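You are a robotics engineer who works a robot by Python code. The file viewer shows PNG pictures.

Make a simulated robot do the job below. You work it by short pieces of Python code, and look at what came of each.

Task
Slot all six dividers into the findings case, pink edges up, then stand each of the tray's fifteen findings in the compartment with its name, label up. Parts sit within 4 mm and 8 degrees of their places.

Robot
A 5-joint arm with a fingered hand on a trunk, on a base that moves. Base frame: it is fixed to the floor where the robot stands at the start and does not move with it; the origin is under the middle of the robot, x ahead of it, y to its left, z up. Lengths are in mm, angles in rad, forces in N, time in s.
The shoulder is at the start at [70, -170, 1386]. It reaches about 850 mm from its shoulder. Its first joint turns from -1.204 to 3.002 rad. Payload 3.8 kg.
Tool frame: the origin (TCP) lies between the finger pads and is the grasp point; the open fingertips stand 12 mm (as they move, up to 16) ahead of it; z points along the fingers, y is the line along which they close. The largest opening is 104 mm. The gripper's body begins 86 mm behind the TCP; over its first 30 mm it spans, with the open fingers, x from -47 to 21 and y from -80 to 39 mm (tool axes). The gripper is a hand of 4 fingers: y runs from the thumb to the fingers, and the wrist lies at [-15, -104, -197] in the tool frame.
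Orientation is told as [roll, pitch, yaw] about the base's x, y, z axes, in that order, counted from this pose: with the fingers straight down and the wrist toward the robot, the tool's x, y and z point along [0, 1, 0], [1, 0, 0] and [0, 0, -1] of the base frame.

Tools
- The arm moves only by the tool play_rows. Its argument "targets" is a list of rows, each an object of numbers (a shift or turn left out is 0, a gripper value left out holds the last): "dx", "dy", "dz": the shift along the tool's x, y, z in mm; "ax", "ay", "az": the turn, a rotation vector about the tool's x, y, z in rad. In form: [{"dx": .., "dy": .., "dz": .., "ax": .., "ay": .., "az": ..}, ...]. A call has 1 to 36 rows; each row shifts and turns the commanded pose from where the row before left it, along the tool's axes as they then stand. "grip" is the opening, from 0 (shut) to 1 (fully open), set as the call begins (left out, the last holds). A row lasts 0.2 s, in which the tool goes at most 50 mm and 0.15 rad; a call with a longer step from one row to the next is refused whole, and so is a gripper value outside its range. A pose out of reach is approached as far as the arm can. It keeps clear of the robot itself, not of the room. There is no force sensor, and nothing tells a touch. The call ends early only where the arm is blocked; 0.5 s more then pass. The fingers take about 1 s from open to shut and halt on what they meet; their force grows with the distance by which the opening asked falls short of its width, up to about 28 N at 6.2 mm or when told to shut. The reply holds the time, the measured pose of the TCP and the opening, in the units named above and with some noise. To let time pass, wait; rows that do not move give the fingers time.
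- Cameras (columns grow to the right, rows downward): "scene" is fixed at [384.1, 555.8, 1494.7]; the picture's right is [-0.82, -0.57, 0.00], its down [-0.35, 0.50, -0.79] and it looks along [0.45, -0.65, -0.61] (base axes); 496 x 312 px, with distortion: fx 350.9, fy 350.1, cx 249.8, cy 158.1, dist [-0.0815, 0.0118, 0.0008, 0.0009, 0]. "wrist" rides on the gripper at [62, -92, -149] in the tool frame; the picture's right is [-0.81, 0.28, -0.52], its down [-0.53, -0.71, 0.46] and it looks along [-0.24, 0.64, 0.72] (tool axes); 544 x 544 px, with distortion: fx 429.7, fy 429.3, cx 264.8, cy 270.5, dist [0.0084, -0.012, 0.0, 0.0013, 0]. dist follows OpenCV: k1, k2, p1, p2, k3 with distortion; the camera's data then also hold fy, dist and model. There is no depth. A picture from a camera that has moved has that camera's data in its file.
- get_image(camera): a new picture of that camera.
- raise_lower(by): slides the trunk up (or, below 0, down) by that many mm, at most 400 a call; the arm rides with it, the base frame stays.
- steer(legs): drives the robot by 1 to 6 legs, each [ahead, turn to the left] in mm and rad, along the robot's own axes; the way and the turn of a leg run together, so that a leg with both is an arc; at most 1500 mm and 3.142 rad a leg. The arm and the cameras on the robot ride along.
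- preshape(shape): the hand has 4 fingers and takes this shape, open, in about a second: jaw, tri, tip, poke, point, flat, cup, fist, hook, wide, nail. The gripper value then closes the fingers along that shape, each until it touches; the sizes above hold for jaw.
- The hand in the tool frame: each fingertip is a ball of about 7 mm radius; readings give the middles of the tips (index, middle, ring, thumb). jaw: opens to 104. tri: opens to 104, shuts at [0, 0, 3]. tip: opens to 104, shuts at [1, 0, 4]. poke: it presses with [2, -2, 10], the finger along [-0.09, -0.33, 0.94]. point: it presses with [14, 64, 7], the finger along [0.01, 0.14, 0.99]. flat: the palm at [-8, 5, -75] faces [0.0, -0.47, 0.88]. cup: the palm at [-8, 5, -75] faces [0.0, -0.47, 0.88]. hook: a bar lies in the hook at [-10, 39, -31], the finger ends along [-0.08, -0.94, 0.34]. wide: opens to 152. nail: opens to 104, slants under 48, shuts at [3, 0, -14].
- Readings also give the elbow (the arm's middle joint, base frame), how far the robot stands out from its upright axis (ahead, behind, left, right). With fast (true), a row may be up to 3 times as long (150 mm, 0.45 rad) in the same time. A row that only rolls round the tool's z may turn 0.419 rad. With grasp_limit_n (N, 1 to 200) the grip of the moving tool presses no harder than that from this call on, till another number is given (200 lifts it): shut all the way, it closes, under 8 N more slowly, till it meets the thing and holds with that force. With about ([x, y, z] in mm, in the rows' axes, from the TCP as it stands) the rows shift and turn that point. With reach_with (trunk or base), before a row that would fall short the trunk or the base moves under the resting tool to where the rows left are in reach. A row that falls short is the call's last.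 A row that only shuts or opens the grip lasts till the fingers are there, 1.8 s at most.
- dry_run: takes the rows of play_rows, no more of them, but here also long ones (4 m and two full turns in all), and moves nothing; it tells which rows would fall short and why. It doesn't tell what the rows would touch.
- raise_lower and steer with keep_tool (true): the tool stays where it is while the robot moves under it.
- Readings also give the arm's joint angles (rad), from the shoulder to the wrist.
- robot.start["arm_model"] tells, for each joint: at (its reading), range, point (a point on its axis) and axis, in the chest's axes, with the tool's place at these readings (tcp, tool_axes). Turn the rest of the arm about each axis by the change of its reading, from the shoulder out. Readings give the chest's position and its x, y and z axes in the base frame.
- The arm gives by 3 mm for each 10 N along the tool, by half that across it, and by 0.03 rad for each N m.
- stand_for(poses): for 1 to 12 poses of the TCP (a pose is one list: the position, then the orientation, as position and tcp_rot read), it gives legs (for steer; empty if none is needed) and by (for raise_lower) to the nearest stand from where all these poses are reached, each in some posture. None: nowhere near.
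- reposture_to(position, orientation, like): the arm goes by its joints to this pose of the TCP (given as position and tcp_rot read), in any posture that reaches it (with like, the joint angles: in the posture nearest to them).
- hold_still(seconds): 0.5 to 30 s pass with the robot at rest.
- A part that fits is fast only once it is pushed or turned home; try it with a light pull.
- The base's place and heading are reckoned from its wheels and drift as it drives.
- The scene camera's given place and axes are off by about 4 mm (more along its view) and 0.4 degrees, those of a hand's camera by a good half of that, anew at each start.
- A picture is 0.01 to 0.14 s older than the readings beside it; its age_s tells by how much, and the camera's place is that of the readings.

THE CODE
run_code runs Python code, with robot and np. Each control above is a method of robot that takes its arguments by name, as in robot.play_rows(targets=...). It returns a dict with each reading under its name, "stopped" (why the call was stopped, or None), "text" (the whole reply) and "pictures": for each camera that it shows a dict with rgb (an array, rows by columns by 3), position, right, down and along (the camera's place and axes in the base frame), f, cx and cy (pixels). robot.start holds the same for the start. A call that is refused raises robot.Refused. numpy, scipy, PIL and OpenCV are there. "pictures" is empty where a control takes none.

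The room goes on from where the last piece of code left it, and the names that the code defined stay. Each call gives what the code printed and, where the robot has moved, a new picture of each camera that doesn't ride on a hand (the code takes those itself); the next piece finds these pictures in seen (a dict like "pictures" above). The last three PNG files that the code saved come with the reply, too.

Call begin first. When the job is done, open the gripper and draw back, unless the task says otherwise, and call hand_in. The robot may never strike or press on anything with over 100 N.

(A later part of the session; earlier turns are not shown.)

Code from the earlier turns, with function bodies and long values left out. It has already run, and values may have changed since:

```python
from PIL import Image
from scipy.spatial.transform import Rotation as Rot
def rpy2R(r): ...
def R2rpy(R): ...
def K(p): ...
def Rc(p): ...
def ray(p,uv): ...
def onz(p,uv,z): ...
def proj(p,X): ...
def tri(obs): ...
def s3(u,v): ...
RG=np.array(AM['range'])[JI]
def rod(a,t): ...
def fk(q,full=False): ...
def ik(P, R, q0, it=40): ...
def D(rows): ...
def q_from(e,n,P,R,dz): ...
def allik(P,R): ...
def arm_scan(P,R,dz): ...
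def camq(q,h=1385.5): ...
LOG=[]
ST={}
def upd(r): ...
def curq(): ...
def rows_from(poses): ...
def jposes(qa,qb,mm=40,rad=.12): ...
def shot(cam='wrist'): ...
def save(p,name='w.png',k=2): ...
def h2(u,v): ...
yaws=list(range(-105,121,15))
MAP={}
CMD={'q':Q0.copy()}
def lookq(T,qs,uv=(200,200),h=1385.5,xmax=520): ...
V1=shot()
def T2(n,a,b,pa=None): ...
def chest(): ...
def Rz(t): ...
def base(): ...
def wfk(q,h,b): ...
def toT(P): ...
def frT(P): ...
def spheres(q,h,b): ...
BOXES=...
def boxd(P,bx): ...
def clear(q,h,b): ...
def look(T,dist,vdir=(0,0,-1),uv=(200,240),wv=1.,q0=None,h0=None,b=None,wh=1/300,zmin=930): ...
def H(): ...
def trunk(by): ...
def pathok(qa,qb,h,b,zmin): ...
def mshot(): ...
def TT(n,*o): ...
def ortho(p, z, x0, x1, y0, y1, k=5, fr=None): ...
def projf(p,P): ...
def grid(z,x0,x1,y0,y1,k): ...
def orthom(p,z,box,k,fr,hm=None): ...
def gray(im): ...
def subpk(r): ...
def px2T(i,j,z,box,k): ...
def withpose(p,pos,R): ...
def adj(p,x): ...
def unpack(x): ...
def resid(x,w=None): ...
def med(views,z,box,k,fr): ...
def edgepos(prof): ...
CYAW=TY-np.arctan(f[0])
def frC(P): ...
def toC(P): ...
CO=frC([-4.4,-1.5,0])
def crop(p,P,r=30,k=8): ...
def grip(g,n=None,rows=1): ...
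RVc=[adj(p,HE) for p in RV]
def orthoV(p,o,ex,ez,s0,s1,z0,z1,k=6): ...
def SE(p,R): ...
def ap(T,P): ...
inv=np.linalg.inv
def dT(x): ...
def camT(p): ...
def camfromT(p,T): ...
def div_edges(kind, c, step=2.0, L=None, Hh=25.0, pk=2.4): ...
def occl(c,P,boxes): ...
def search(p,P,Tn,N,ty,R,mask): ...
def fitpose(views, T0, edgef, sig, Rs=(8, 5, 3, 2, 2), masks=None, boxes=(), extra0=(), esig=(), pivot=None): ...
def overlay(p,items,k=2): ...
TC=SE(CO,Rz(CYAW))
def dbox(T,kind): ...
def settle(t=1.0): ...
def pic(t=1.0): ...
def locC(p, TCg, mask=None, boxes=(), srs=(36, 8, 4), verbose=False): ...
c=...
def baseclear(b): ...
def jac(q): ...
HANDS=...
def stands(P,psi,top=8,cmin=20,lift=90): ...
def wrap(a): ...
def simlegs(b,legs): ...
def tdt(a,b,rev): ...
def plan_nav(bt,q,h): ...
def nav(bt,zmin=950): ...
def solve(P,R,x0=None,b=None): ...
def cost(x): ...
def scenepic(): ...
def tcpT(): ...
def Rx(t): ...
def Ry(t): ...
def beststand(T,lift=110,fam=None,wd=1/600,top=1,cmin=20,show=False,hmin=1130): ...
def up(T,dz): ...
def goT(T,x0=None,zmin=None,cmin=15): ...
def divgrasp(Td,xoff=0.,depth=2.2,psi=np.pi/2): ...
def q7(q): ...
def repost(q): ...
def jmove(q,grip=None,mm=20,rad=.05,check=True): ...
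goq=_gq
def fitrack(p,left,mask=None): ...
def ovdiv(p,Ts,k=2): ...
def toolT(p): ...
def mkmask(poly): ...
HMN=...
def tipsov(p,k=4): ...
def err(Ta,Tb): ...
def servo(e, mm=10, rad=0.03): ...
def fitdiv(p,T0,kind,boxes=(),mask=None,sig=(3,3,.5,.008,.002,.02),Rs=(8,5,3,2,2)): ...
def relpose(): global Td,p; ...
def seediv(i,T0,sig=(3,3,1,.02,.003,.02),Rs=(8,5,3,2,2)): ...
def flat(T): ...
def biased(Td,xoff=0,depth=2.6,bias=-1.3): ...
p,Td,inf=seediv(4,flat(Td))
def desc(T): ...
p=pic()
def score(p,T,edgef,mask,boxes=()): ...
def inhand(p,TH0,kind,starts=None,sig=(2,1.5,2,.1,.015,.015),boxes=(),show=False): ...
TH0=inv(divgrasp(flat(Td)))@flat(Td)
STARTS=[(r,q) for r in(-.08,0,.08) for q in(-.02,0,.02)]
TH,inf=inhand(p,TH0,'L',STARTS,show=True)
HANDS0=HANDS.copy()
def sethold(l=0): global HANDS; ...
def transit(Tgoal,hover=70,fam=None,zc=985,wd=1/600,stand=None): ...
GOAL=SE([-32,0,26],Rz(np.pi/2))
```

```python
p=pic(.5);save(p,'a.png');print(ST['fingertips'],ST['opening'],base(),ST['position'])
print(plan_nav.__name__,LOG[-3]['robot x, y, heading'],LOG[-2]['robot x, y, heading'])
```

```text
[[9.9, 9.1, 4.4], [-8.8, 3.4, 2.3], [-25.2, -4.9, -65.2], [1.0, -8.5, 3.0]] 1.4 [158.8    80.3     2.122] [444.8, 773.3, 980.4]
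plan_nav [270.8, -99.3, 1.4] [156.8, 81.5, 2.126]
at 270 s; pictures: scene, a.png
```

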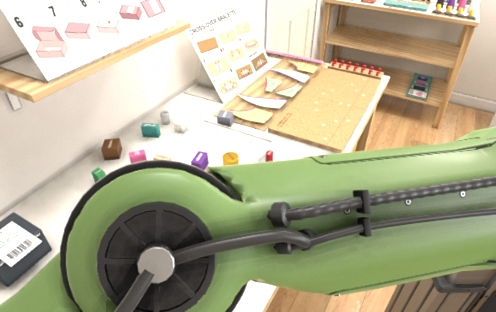

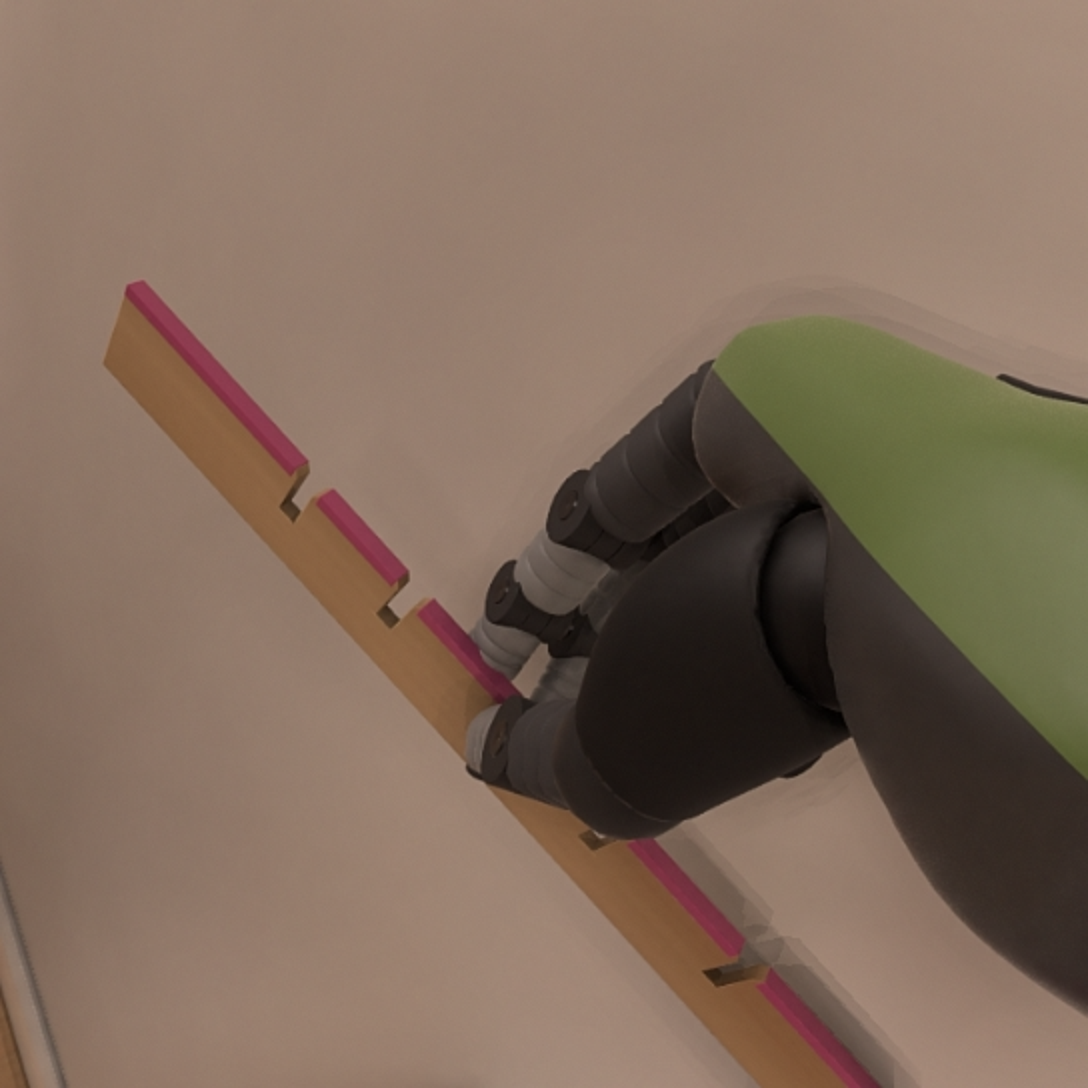

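```python
print(toT([[-561.7,719.2,0],[692,841,0],ST['position']]))
BOXES['lwall']=([-3000,815,0],[900,1200,2500]);BOXES['bin']=([150,520,800],[800,830,930])
for d in(-10,-15,-20,-60):
    r=upd(robot.steer(legs=[[d,0]]));print(r['stopped'],ST['position'],ST['fingertips'],ST['opening'])
p=pic(.5);save(p,'a.png')
```

```text
[[-1073.639   834.009     0.   ]
 [  185.94    826.261     0.   ]
 [  -66.911   784.336   980.4  ]]
None [450.7, 764.4, 982.0] [[9.4, 7.5, 3.7], [-8.8, 3.4, 2.3], [-25.2, -4.9, -65.2], [-0.4, -8.5, 3.0]] 1.5
None [459.4, 752.5, 981.7] [[9.9, 6.0, 3.9], [-8.5, 5.4, 3.8], [-25.2, -4.9, -65.2], [-0.9, -9.7, 3.1]] 1.5
None [468.5, 736.8, 979.9] [[9.2, 6.5, 4.7], [-9.3, 5.5, 2.6], [-25.2, -4.9, -65.2], [-2.1, -9.4, 2.9]] 1.4
None [498.9, 687.4, 980.3] [[8.6, 6.6, 4.4], [-9.4, 6.0, 3.4], [-25.2, -4.9, -65.2], [-0.6, -9.0, 3.8]] 0.6
at 275 s; pictures: scene, a.png
```

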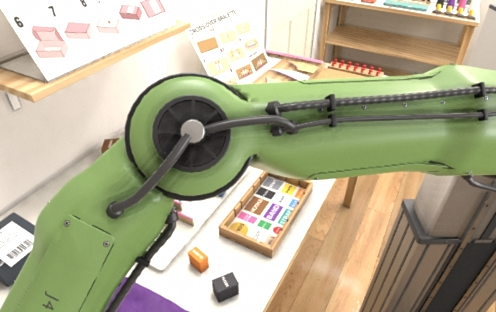

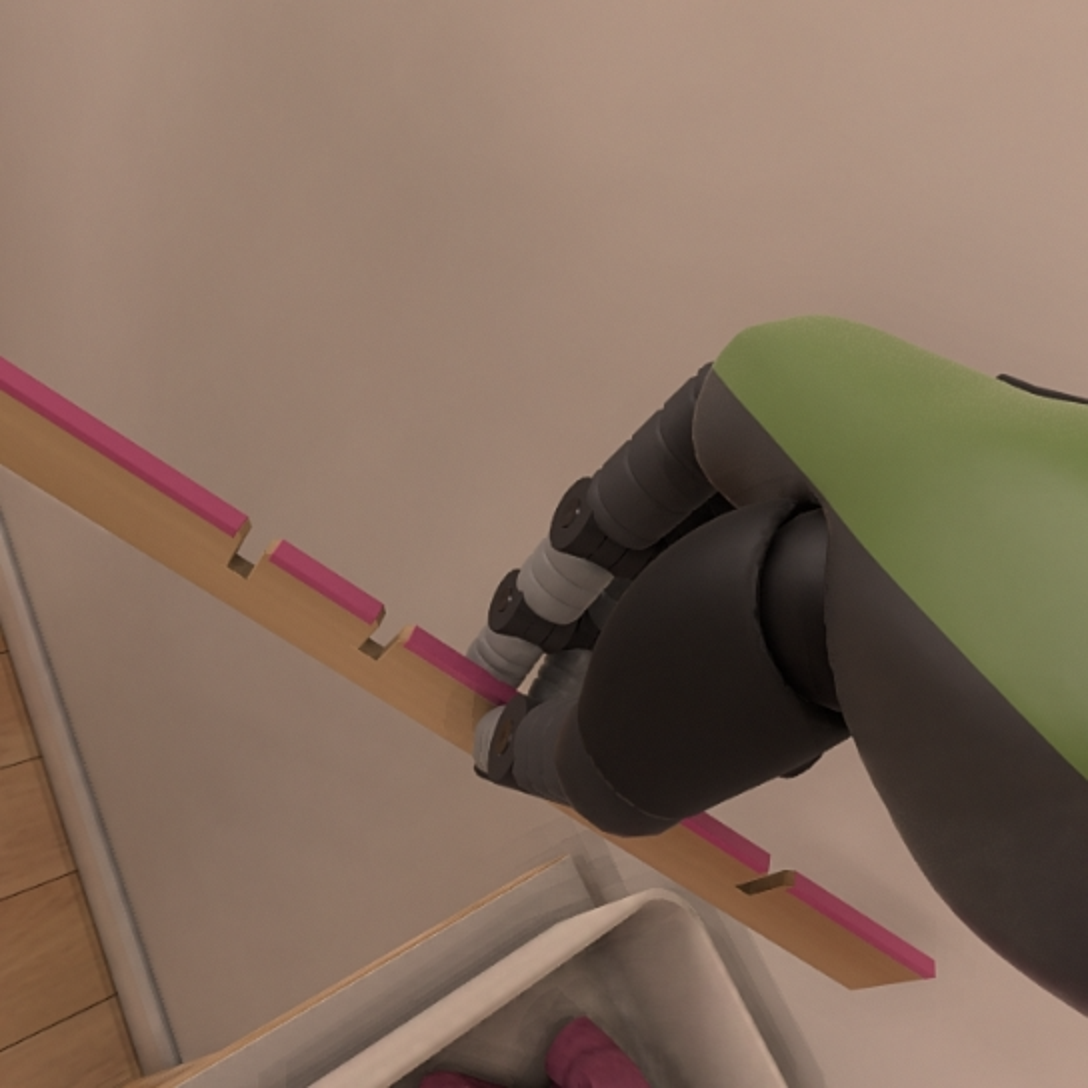

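```python
CMD['q']=curq();pa=p
trunk(70);p=pic(.5);save(p,'a.png')
TH,inf=inhand(p,TH,'L',STARTS,show=False);print(inf['sc'],inf['med'],desc(toolT(p)@TH),ap(inv(TH),ST['fingertips'])[[0,1,3]])
BOXES['scam']=([-190,535,1460],[-110,615,2500])
for z in(880,900,920,940): print(z,toT(onz(pa,h2(665,890),z)),toT(onz(V1,h2(112,252),z)),toT(onz(RVc[0],h2(937,88),z)))
print(toT(tri([(V1,h2(112,252)),(RVc[0],h2(937,88))])[0]))
```

```text
259.07363268583646 0.054298747083375704 [ 501.905  684.488 1053.459   -0.06     0.004   -2.413] [[ 8.801 -7.336 -5.499]
 [-8.904 -7.996 -4.231]
 [-1.398  7.231 -4.691]]
880 [ 46.209 795.453 880.   ] [699.858 567.742 880.   ] [698.11  553.606 880.   ]
900 [ 42.19  777.127 900.   ] [658.014 532.807 900.   ] [646.358 503.289 900.   ]
920 [ 38.171 758.801 920.   ] [616.169 497.871 920.   ] [594.606 452.973 920.   ]
940 [ 34.152 740.475 940.   ] [574.325 462.936 940.   ] [542.853 402.656 940.   ]
[755.113 611.558 855.852]
at 277 s; pictures: scene, a.png
```

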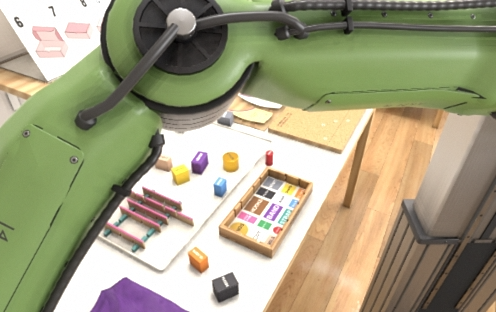

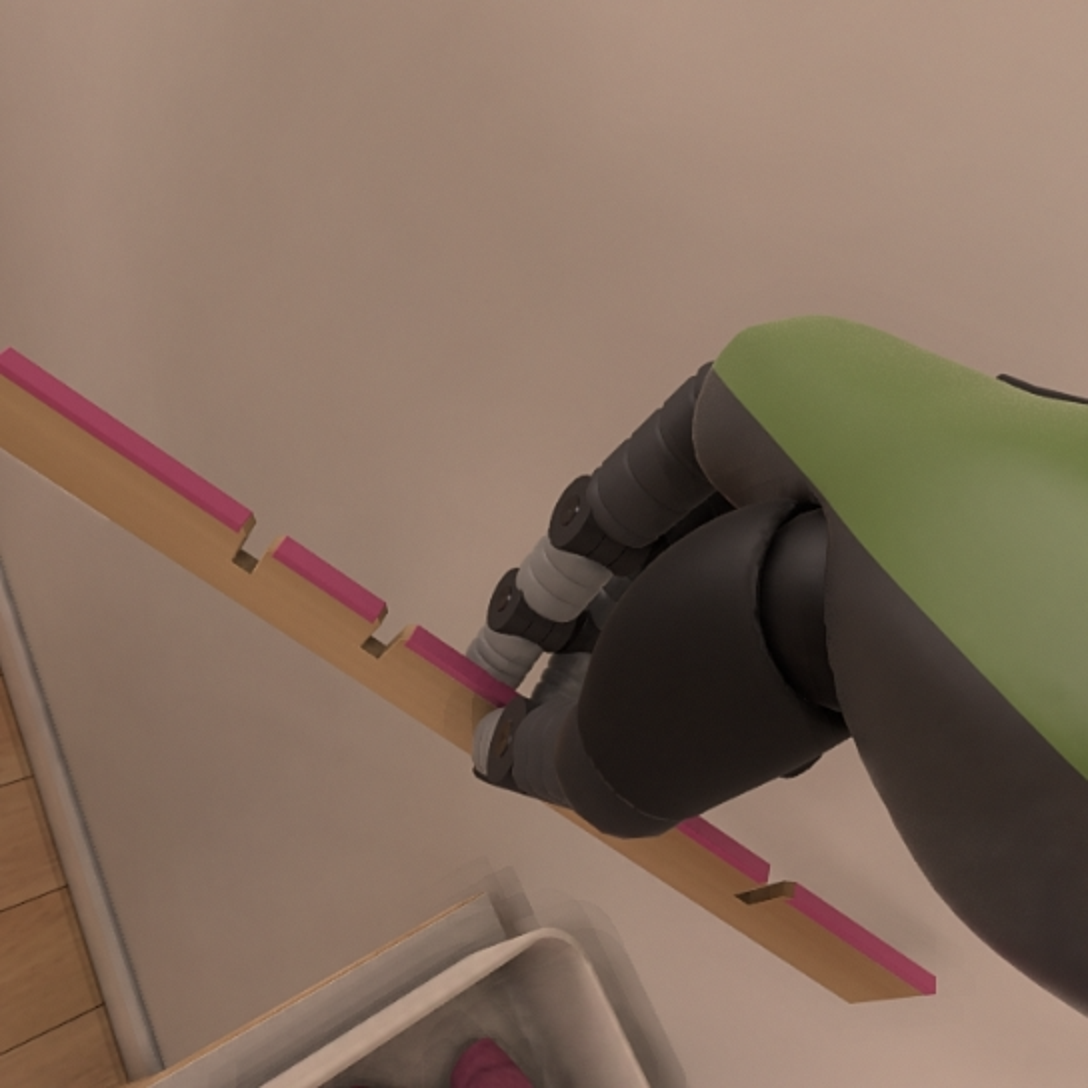

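```python
BOXES['bin']=([20,540,800],[800,830,890])
r=upd(robot.steer(legs=[[-105,0]]));print(r['stopped'],base())
def beststand(T,lift=110,fam=None,wd=1/900,cmin=20,show=False,hmin=1130,n=1):
    P=T[:3,3];psi=np.arctan2(T[1,1],T[0,1]);b0=base();out=[];q0=CMD['q']
    for yw in yaws:
        th=wrap(psi-np.radians(yw));Z=Rz(th)
        if abs(wrap(th-0.9))>1.25:continue
        for (x,y),so in MAP[yw].items():
            if not so:continue
            b=np.r_[(P-Z@[x,y,0])[:2],th]
            if b[0]<-100:continue
            bc=baseclear(b)
            if bc<50:continue
            for d,q in so:
                h=P[2]+d
                if h+lift>1480 or h<hmin:continue
                if fam=='out' and q[1]<1.5 or fam=='down' and q[1]>=1.2:continue
                mg=np.minimum(q-RG[:,0],RG[:,1]-q).min()
                if mg<.08:continue
                sv=np.linalg.svd(jac(q),compute_uv=False)[-1]
                out.append((min(mg,.22)*4+min(sv,60)/40+min(bc,110)/150-wd*(np.linalg.norm(b[:2]-b0[:2])+200*abs(wrap(th-b0[2])))-.05*np.abs(q-q0).sum()-max(0,np.hypot(x,y)-600)/200,b,q,h,(int(x),int(y),yw),mg,sv,bc))
    out.sort(key=lambda t:-t[0])
    for o in out[:400]:
        x,e=solve(P,T[:3,:3],np.r_[o[2],o[3]],o[1])
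        if e<.1 and np.minimum(x[:5]-RG[:,0],RG[:,1]-x[:5]).min()>.08 and hmin-20<x[5]<1485-lift and min(clear(x[:5],x[5],o[1]).values())>cmin:
            if show:print('stand',o[1],x,o[4],np.round(o[5:],2))
            return o[1],x
    raise RuntimeError('no stand')
bs,xg=beststand(TC@GOAL@inv(TH),fam='out',show=True)
hq=xg[5]+150
print(pathok(CMD['q'],xg[:5],max(H(),hq),base(),0),plan_nav(bs,xg[:5],hq))
```

```text
None [ 270.3   -100.3      2.122]
stand [168.558 262.908   0.416] [  -0.915    1.504    1.924   -0.507    1.715 1301.096] (350, -450, -15) [  0.21  63.11 189.95]
(116.34028153332821, np.float64(1002.2403297574663)) [[0.0, -0.27762404924419304], [377.18893011830005, 0.0], [0.0, -1.4274400909930363]]
at 279 s; pictures: scene
```

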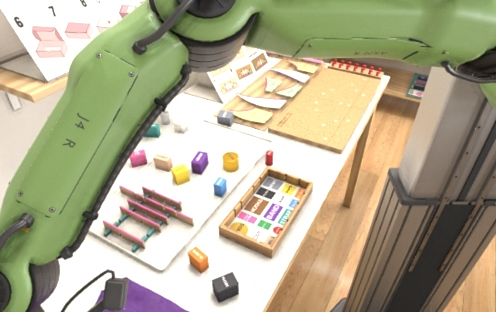

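```python
BOXES['lwall']=([-3000,740,0],[900,1200,2500])
BOXES['stool']=([-2500,-3000,0],[-1150,900,2500])
l=plan_nav(bs,xg[:5],hq);print(l)
bsim=simlegs(base(),l)
print(min(baseclear(b) for b in bsim),{k:round(min(clear(xg[:5],hq,b)[k] for b in bsim)) for k in BOXES})
print(np.array([toT(wfk(xg[:5],hq,b)[0]) for b in bsim[::6]]).round())
```

```text
[[80.0, 0.0], [0.0, -0.5913004668771533], [327.6698925460781, 0.0], [0.0, -1.1137636733600766], [-80.0, 0.0]]
106.52026800455393 {'shelf': 219, 'brk1': 301, 'brk2': 430, 'wall': 380, 'table': 174, 'poster': 472, 'parcel': 169, 'lwall': 65, 'bin': 106, 'scam': 127, 'stool': 844}
[[ -76.  444. 1002.]
 [ -16.  456. 1002.]
 [ 131.  287. 1002.]
 [ 152.  437. 1002.]
 [ 174.  587. 1002.]
 [ 240.  448. 1002.]
 [ 244.  237. 1002.]
 [ 173.   39. 1002.]]
at 279 s; pictures: none, as the robot has not moved
```

```python
goq(xg[:5],hq,zmin=945,cmin=30);nav(bs)
p=pic();TH,inf=inhand(p,TH,'L',STARTS);print(inf['sc'],inf['med'],ap(inv(TH),ST['fingertips'])[[0,1,3]])
x=goT(up(TC@GOAL@inv(TH),60),np.r_[xg[:5],xg[5]+60])
PLACED=[]
def seecase(kind,starts=None,srs=(36,8,4)):
    global TH,TC
    p=pic();TH,inf=inhand(p,TH,kind,starts,sig=(1.5,1.5,1.5,.05,.02,.02))
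    Td=inv(TC)@toolT(p)@TH
    bx=[(Td@SE([0,0,-13],np.eye(3)),[124 if kind=='L' else 67,6,17])]+PLACED
    c,ci=locC(p,TC,HMN,bx,srs)
    if c is None: raise RuntimeError(ci)
    TC=ci['TC'];Tc=toolT(c)@TH
    print('div',inf['n'],round(inf['med'],2),round(inf['sc']),'case',ci['n'],ci['med'],'err',err(Tc,GOAL))
    return c,Tc
save(pic(.5),'b.png')
c,Tc=seecase('L');print(ST['opening'],desc(TC),CO,CYAW)
Image.fromarray(ovdiv(c,{4:Tc})).save('b.png')
```

```text
nav [[80.0, 0.0], [0.0, -0.59], [325.7, 0.0], [0.0, -1.11], [-80.0, 0.0]] err [-1.158  1.192  0.018]
267.11260179990524 0.049401961978825924 [[ 9.678 -6.932 -4.542]
 [-8.964 -7.541 -3.337]
 [-0.15   6.969 -4.59 ]]
div 287 0.05 254 case 39 0.047 err [-4.918 -5.281 59.422 -0.001 -0.008  0.006]
0.1 [704.512   0.583 828.188   0.      0.      0.09 ] [700.595  -4.292 828.188] 0.08812489717680361
at 296 s; pictures: scene, b.png
```

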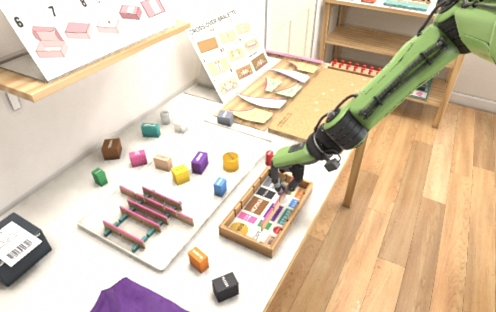

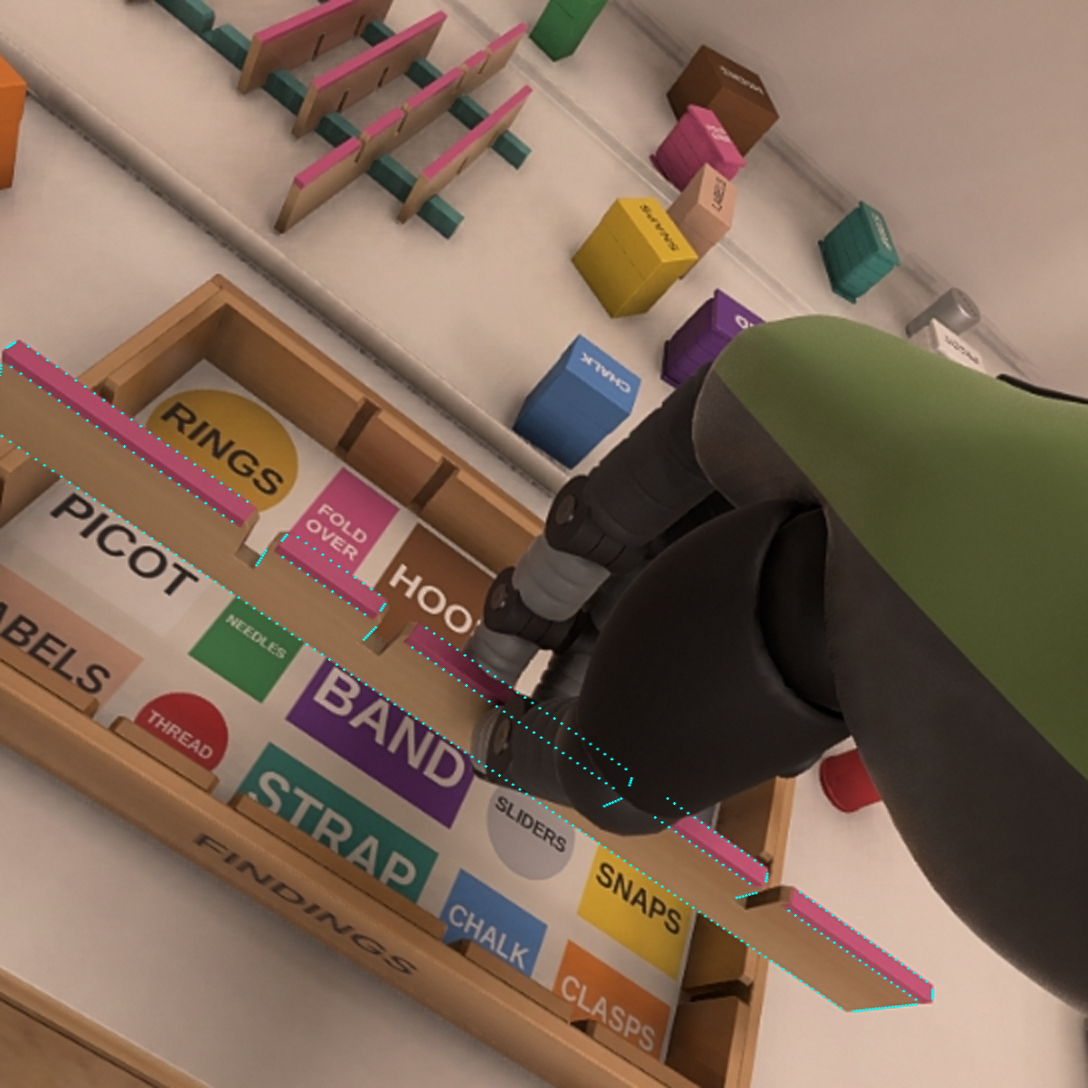

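```python
def toward(c,hov,gain=1.):
    e=err(up(GOAL,hov)@inv(TH),toolT(c));Z=TC[:3,:3]
    return servo(gain*np.r_[Z@e[:3],Z@e[3:]])
def ends(Tc,kind):
    a=122 if kind=='L' else 65
    return ap(inv(GOAL)@Tc,[[a,0,-26],[-a,0,-26]])+[[-a,0,26],[a,0,26]]
for hov in(40,32,32,32):
    toward(c,hov);c,Tc=seecase('L',srs=(16,6,4));print(ends(Tc,'L').round(2).tolist())
Image.fromarray(ovdiv(c,{4:Tc})).save('b.png')
```

```text
div 280 0.09 233 case 49 0.033 err [ 0.032  0.169 40.425  0.007 -0.004  0.003]
[[0.35, 0.29, 41.27], [0.35, -0.56, 39.58]]
div 294 0.06 250 case 46 0.043 err [-0.325  0.173 31.671 -0.025 -0.025 -0.015]
[[-0.53, -2.21, 28.68], [-0.43, 1.56, 34.69]]
div 294 0.07 255 case 47 0.043 err [ 0.378 -0.088 31.868 -0.031  0.01  -0.004]
[[-0.95, -0.62, 28.11], [-0.83, 0.42, 35.65]]
div 292 0.06 255 case 46 0.041 err [ 0.178 -0.209 31.444  0.024  0.013  0.022]
[[0.35, 2.79, 34.43], [0.48, -2.45, 28.48]]
at 306 s; pictures: scene, b.png
```

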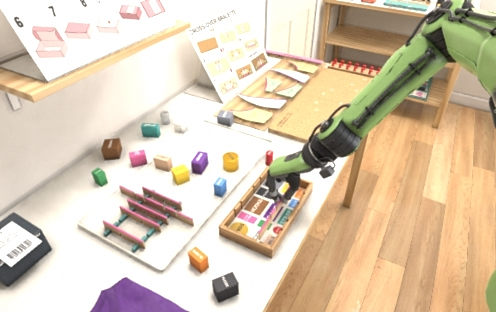

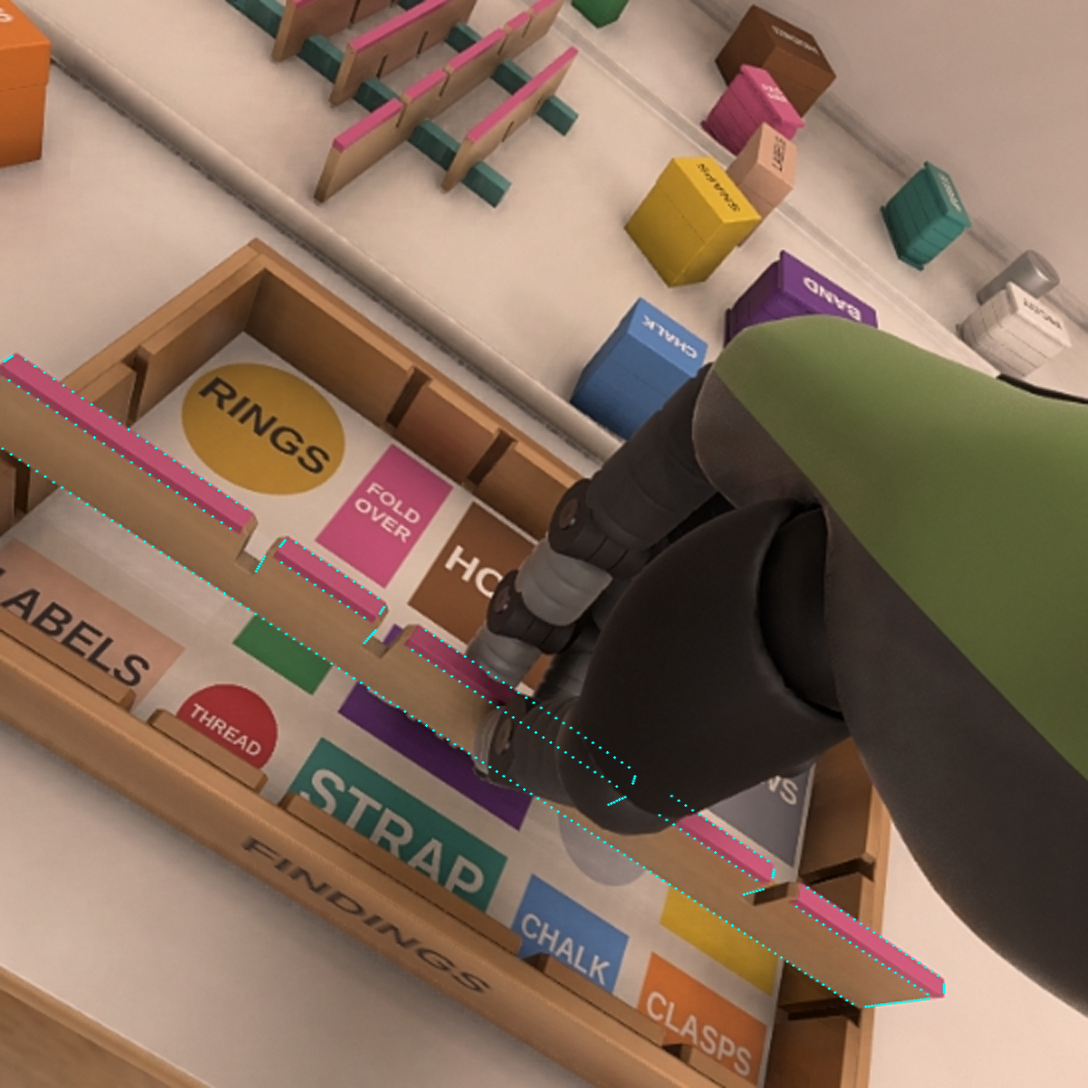

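```python
pp=[pic(0),pic(.5),pic(1)]
for p in pp:
    TH2,inf=inhand(p,TH,'L',[(0,-.03),(0,0),(0,.03)],sig=(1.5,1.5,1.5,.05,.03,.03),show=True);print(ST['fingertips'],ST['opening'],ap(inv(TH2),ST['fingertips'])[[0,1,3]].round(1).tolist())
im=ovdiv(p,{4:toolT(p)@TH2},5)
Image.fromarray(np.vstack([im[800:1700,0:1200],im[1900:2650,1500:2700]])).save('a.png')
```

```text
(0, -0.03) 253.6 292 0.076 [672.137  -3.15  885.993   0.013  -0.024   1.681] [0.059 0.084 0.121 0.002 0.001 0.001]
(0, 0) 253.9 292 0.075 [672.152  -3.139 885.968   0.013  -0.024   1.681] [0.059 0.084 0.121 0.002 0.001 0.001]
(0, 0.03) 254.9 292 0.063 [672.165  -3.139 885.953   0.013  -0.024   1.681] [0.058 0.085 0.122 0.002 0.001 0.001]
[[9.4, 7.0, 5.2], [-9.1, 5.5, 2.1], [-25.2, -4.9, -65.2], [0.3, -8.2, 3.1]] 0.2 [[10.3, -7.4, -5.7], [-8.4, -7.3, -3.3], [-0.1, 7.0, -4.2]]
(0, -0.03) 253.4 292 0.066 [672.151  -3.175 885.949   0.013  -0.024   1.681] [0.058 0.085 0.123 0.002 0.001 0.001]
(0, 0) 253.5 292 0.075 [672.138  -3.177 885.97    0.013  -0.024   1.681] [0.059 0.083 0.12  0.002 0.001 0.001]
(0, 0.03) 254.3 292 0.063 [672.154  -3.162 885.943   0.013  -0.023   1.681] [0.058 0.083 0.119 0.002 0.001 0.001]
[[9.4, 7.0, 5.2], [-9.1, 5.5, 2.1], [-25.2, -4.9, -65.2], [0.3, -8.2, 3.1]] 0.2 [[10.3, -7.4, -5.7], [-8.4, -7.3, -3.3], [-0.1, 7.0, -4.2]]
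(0, -0.03) 253.6 292 0.06 [672.261  -3.167 885.956   0.013  -0.024   1.682] [0.057 0.083 0.119 0.002 0.001 0.001]
(0, 0) 253.8 292 0.064 [672.258  -3.151 885.955   0.013  -0.024   1.681] [0.058 0.083 0.119 0.002 0.001 0.001]
(0, 0.03) 253.0 292 0.066 [672.265  -3.154 885.949   0.013  -0.024   1.681] [0.058 0.083 0.118 0.002 0.001 0.001]
[[9.4, 7.0, 5.2], [-9.1, 5.5, 2.1], [-25.2, -4.9, -65.2], [0.3, -8.2, 3.1]] 0.2 [[10.2, -7.4, -5.7], [-8.4, -7.3, -3.3], [-0.1, 7.0, -4.2]]
at 307 s; pictures: scene, a.png
```

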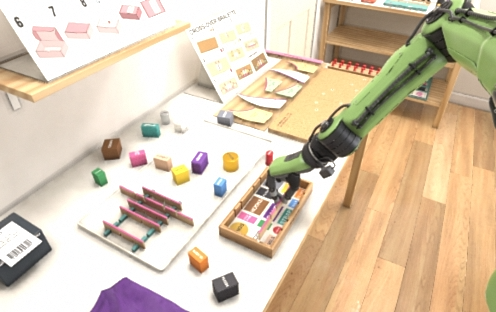

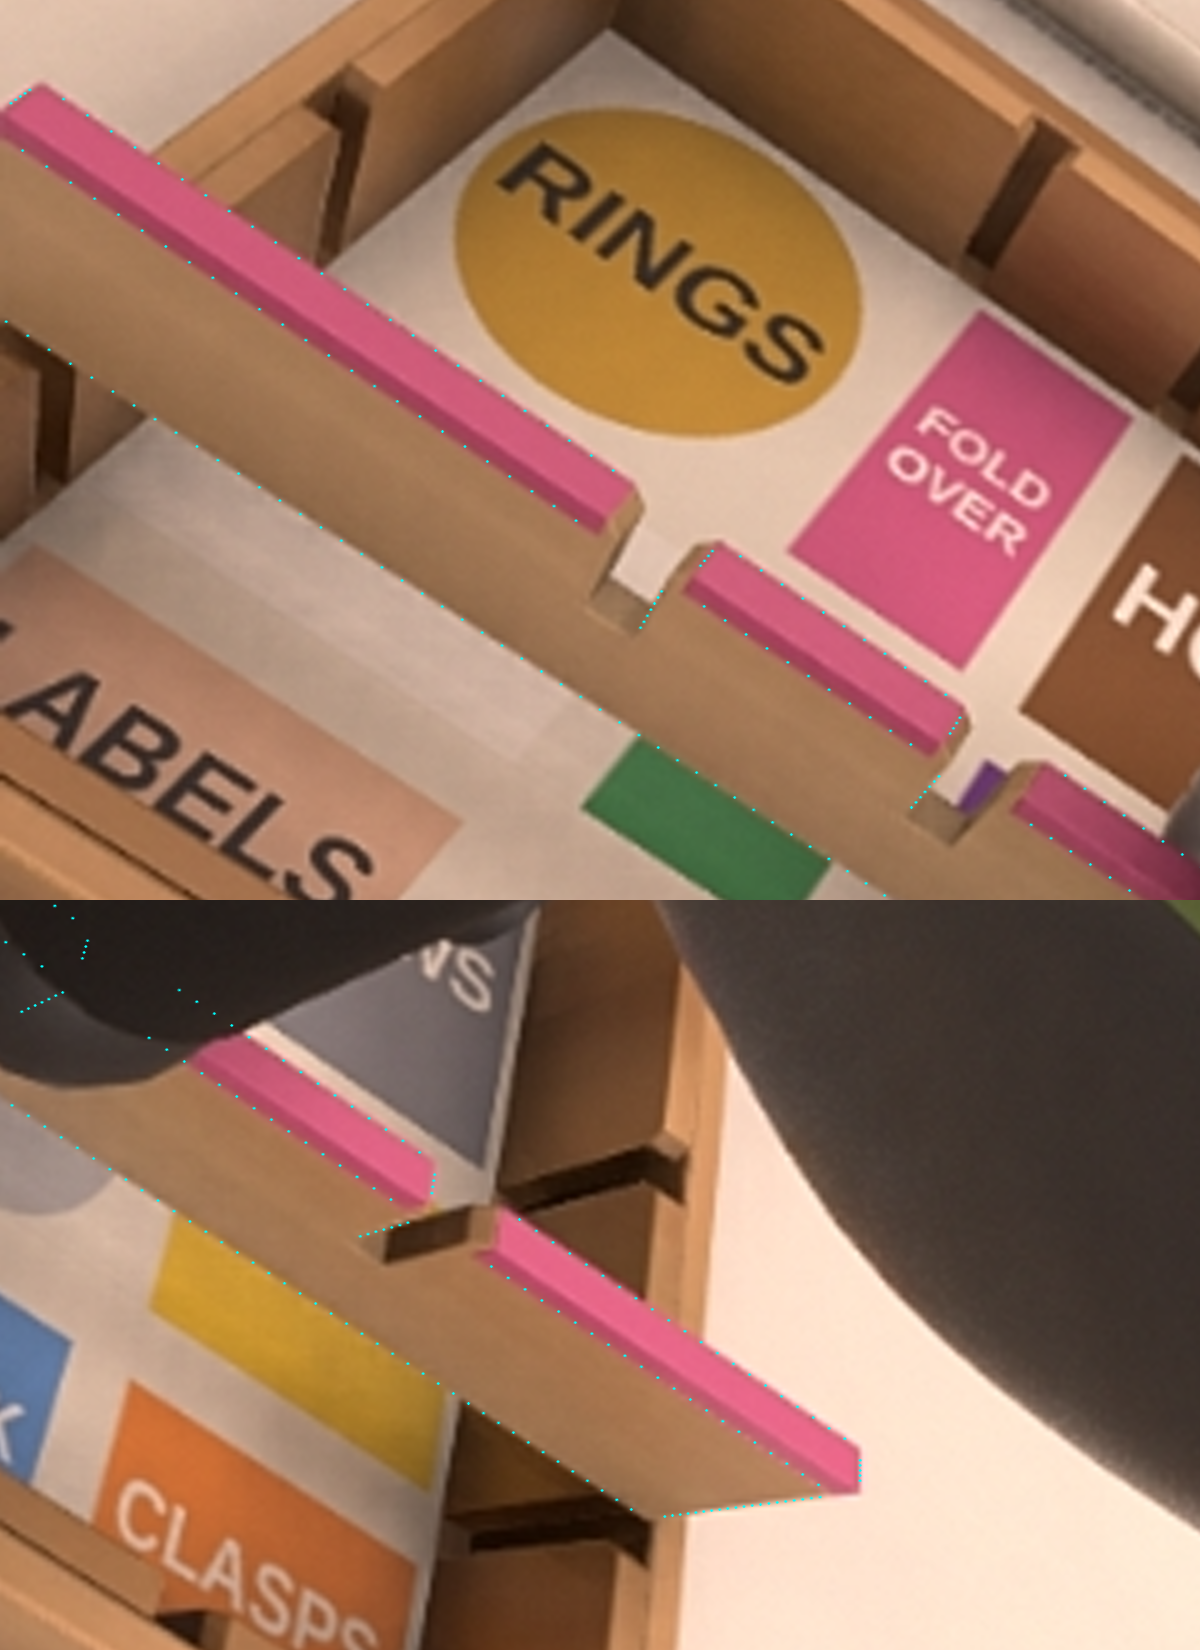

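```python
THr=TH.copy()
def log(tag):
    global c,Tc
    c,Tc=seecase('L',srs=(16,6,4));print('   ',tag,'in hand',err(TH,THr),ST['fingertips'][:2],ST['fingertips'][3],'tool',desc(toolT(c)))
log('start')
trunk(14);log('trunk+14')
trunk(-4);log('trunk-4')
upd(robot.play_rows(targets=[{}]));log('zero row')
toward(c,42);log('servo')
toward(c,42);log('servo')
```

```text
div 292 0.07 251 case 46 0.039 err [ 0.214 -0.192 31.439  0.024  0.013  0.022]
    start in hand [ 0.001  0.     0.005 -0.     0.    -0.   ] [[9.4, 7.0, 5.2], [-9.1, 5.5, 2.1]] [0.3, -8.2, 3.1] tool [-30.701   0.008  56.462   3.132  -0.059   1.672]
div 278 0.08 233 case 54 0.049 err [ 0.327 -0.009 45.958  0.024  0.013  0.022]
    trunk+14 in hand [-0.018  0.02   0.016  0.001  0.    -0.   ] [[9.4, 7.0, 5.2], [-9.1, 5.5, 2.1]] [0.3, -8.2, 3.1] tool [-30.609   0.206  70.993   3.131  -0.058   1.672]
div 279 0.08 226 case 54 0.043 err [ 0.045 -0.17  42.308  0.025  0.013  0.022]
    trunk-4 in hand [-0.009  0.02   0.012  0.001  0.    -0.   ] [[9.4, 7.0, 5.2], [-9.1, 5.5, 2.1]] [0.3, -8.2, 3.1] tool [-30.889   0.038  67.34    3.13   -0.059   1.672]
div 275 0.07 223 case 54 0.046 err [-0.175 -0.276 42.549  0.044  0.009  0.045]
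    zero row in hand [-0.083 -0.209 -0.217 -0.004  0.019 -0.022] [[8.5, 5.3, 4.1], [-9.1, 5.5, 2.1]] [0.0, -9.0, 3.6] tool [-30.888   0.042  67.36    3.13   -0.059   1.673]
div 271 0.11 222 case 53 0.049 err [-0.08   0.497 41.814  0.006  0.001  0.007]
    servo in hand [-0.089 -0.262 -0.312 -0.004  0.02  -0.024] [[8.5, 5.3, 4.1], [-9.1, 5.5, 2.1]] [0.0, -9.0, 3.6] tool [-30.72    0.729  66.528   3.127  -0.02    1.634]
div 270 0.09 224 case 54 0.043 err [ 0.01   0.101 41.646 -0.001 -0.004 -0.002]
    servo in hand [-0.087 -0.306 -0.358 -0.005  0.02  -0.024] [[8.5, 5.3, 4.1], [-9.1, 5.5, 2.1]] [0.0, -9.0, 3.6] tool [-30.578   0.313  66.319   3.123  -0.012   1.625]
at 318 s; pictures: scene
```

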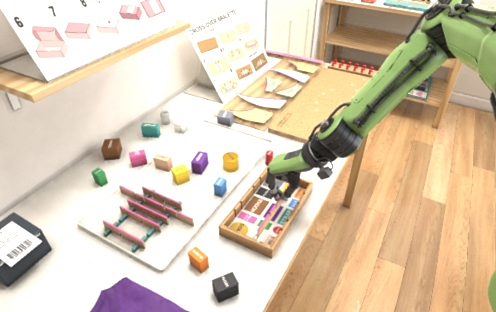

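```python
def down(to,kind):
    global c,Tc
    trunk(to-err(Tc,GOAL)[2]);c,Tc=seecase(kind,srs=(16,6,4));E=ends(Tc,kind);print('   ',E.round(2).tolist(),ST['fingertips'][:2],ST['fingertips'][3]);return E
E=down(29,'L')
if np.abs(E[:,:2]).max()<.9:
    E=down(22,'L')
    if np.abs(E[:,2]-22).max()<1.5: E=down(12,'L')
Image.fromarray(ovdiv(c,{4:Tc})).save('b.png')
```

```text
div 285 0.07 253 case 46 0.038 err [ 0.098 -0.284 29.463 -0.003  0.025 -0.011]
    [[-0.36, -0.77, 29.13], [-0.34, 1.89, 29.81]] [[8.5, 5.3, 4.1], [-9.1, 5.5, 2.1]] [-0.5, -9.5, 1.8]
at 320 s; pictures: scene, b.png
```

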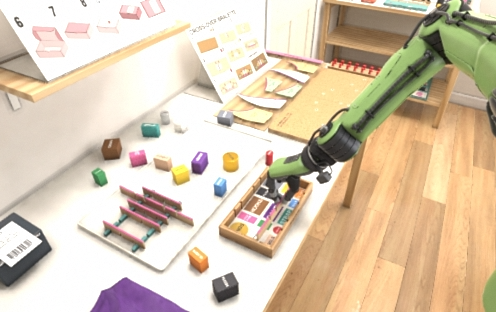

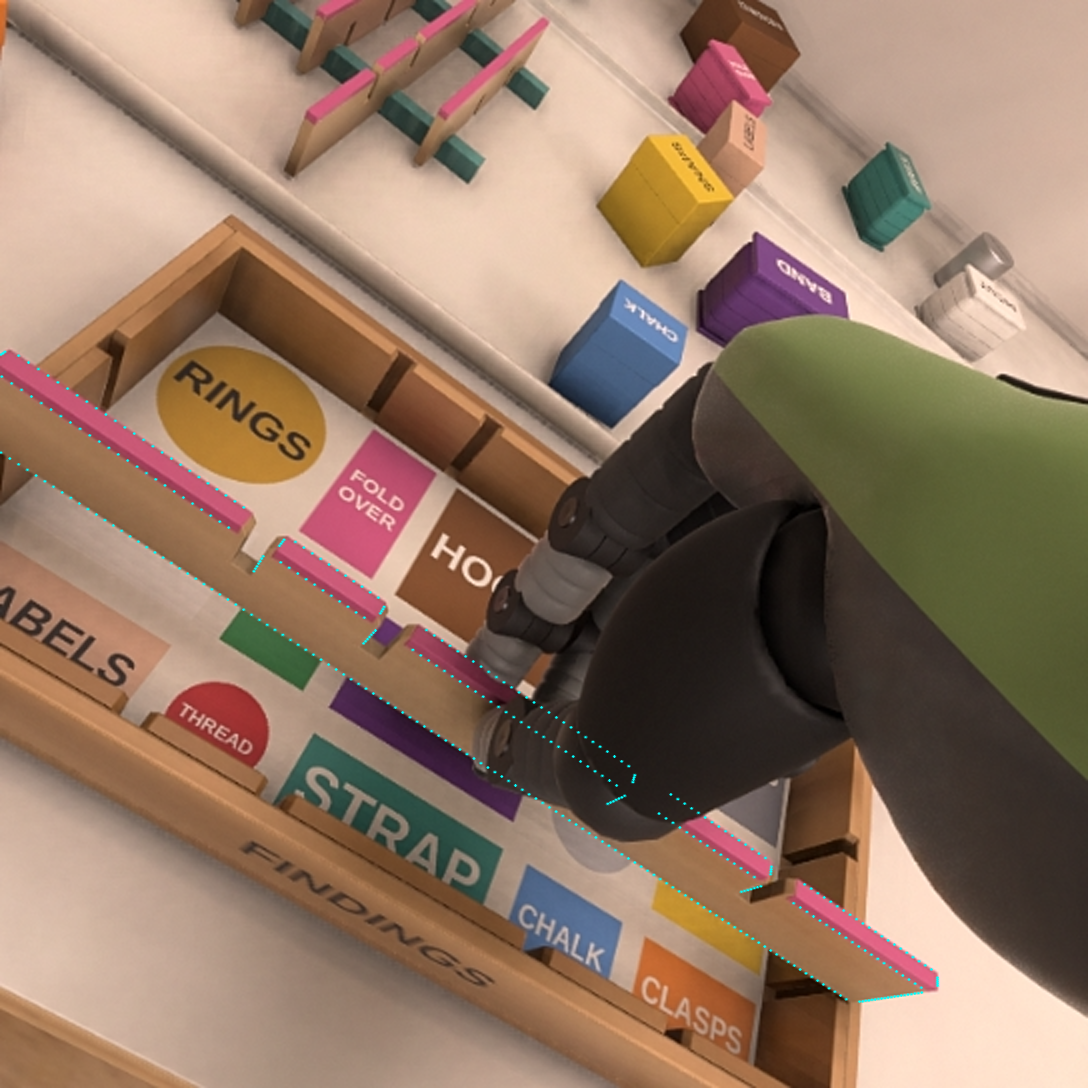

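```python
def align(kind,hov=30,tol=.9,n=6):
    global c,Tc
    E=ends(Tc,kind)
    for i in range(n):
        if np.abs(E[:,1]).max()<tol and np.abs(E[:,0]).max()<.6 and np.abs(E[:,2]-hov).max()<2.2 and abs((inv(GOAL)@Tc)[1,2])<.05:return True
        toward(c,hov);c,Tc=seecase(kind,srs=(16,6,4));E=ends(Tc,kind);print('   ',E.round(2).tolist())
    return False
if align('L'):
    E=down(22,'L')
    if np.abs(E[:,2]-22).max()<2: E=down(12,'L')
Image.fromarray(ovdiv(c,{4:Tc})).save('b.png')
```

```text
div 279 0.07 242 case 44 0.039 err [-0.026 -0.132 29.871  0.001 -0.005  0.009]
    [[-0.12, 1.04, 29.97], [-0.1, -1.24, 29.78]]
div 282 0.07 243 case 47 0.051 err [-0.315  0.007 30.121  0.002 -0.005  0.001]
    [[0.05, 0.34, 30.31], [0.05, 0.05, 29.93]]
div 280 0.09 237 case 36 0.048 err [-0.127  0.439 21.6    0.012  0.011 -0.001]
    [[0.73, 0.22, 23.01], [0.75, 0.58, 20.2]] [[8.5, 5.3, 4.1], [-8.7, 5.0, 3.3]] [-0.5, -8.6, 2.7]
div 276 0.12 194 case 28 0.027 err [ 0.16  -1.083 11.461  0.085  0.015  0.   ]
    [[0.69, 0.17, 21.97], [1.58, 0.28, 1.15]] [[8.5, 5.3, 4.1], [-8.7, 5.0, 3.3]] [-0.5, -8.6, 2.7]
at 329 s; pictures: scene, b.png
```

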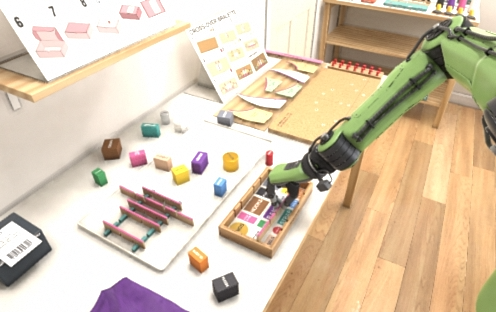

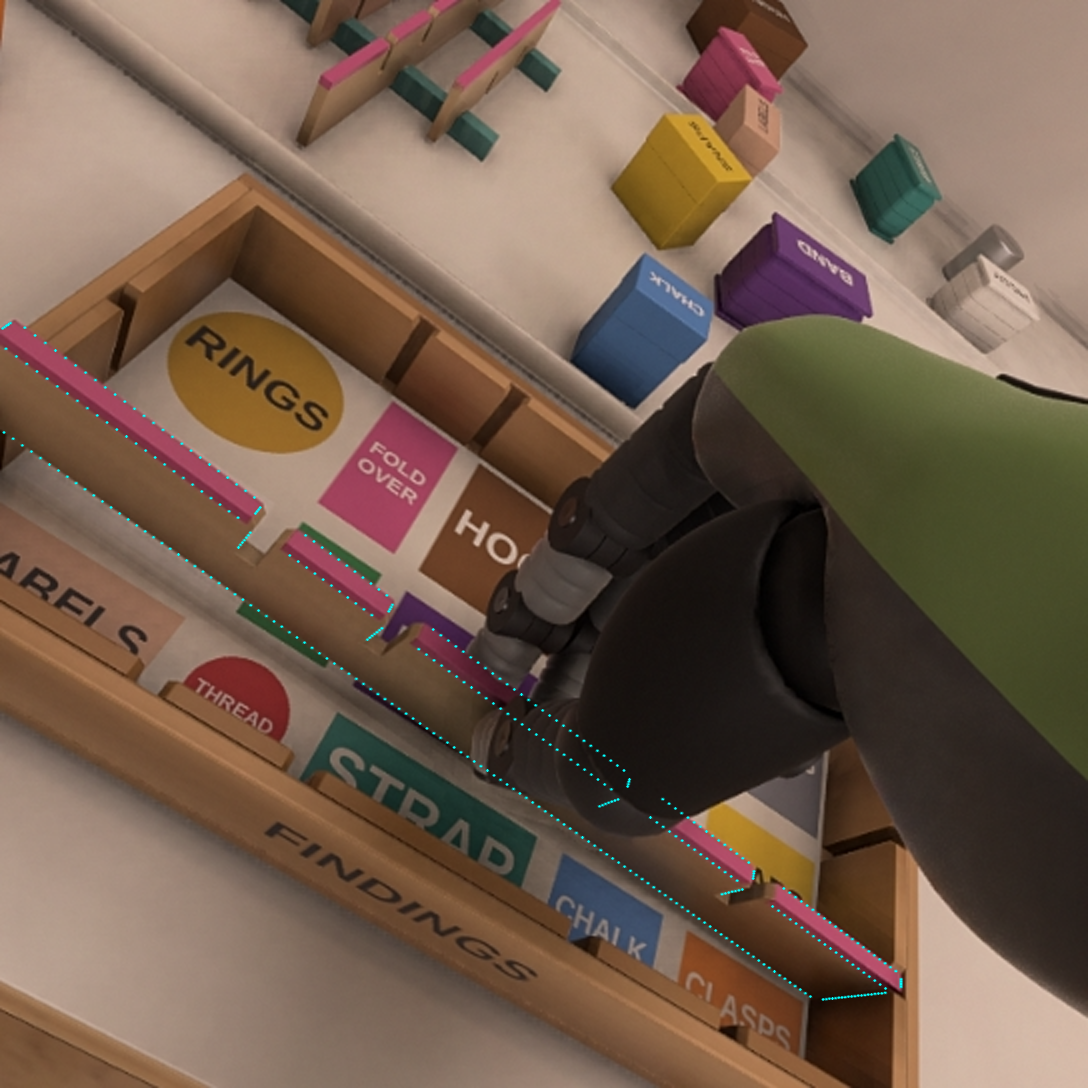

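```python
Z=TC[:3,:3];servo(np.r_[Z@[0,-.6,0],0,0,0]);c,Tc=seecase('L',srs=(16,6,4));print(ends(Tc,'L').round(2).tolist())
for i in range(2):
    trunk(-3);c,Tc=seecase('L',starts=[(0,0),(0,.03)],srs=(16,6,4));print(ends(Tc,'L').round(2).tolist(),ap(inv(TH),ST['fingertips'])[[0,1,3]].round(1).tolist())
Image.fromarray(ovdiv(c,{4:Tc})).save('b.png')
```

```text
div 276 0.13 197 case 28 0.021 err [ 0.076 -1.094 11.526  0.086  0.011  0.001]
[[0.69, 0.23, 22.08], [1.58, 0.19, 1.17]]
div 267 0.07 206 case 28 0.037 err [-0.41  -0.72   9.572  0.053  0.002  0.001]
[[0.48, 0.53, 16.01], [0.81, 0.38, 3.2]] [[10.2, -7.7, -6.0], [-10.0, -8.0, -3.9], [-1.0, 6.8, -4.5]]
div 257 0.13 197 case 28 0.034 err [-0.181 -0.709  6.323  0.028 -0.    -0.001]
[[-0.03, 0.1, 9.75], [0.07, 0.25, 2.92]] [[10.2, -7.4, -5.4], [-10.1, -7.8, -3.8], [-1.1, 7.0, -4.2]]
at 334 s; pictures: scene, b.png
```

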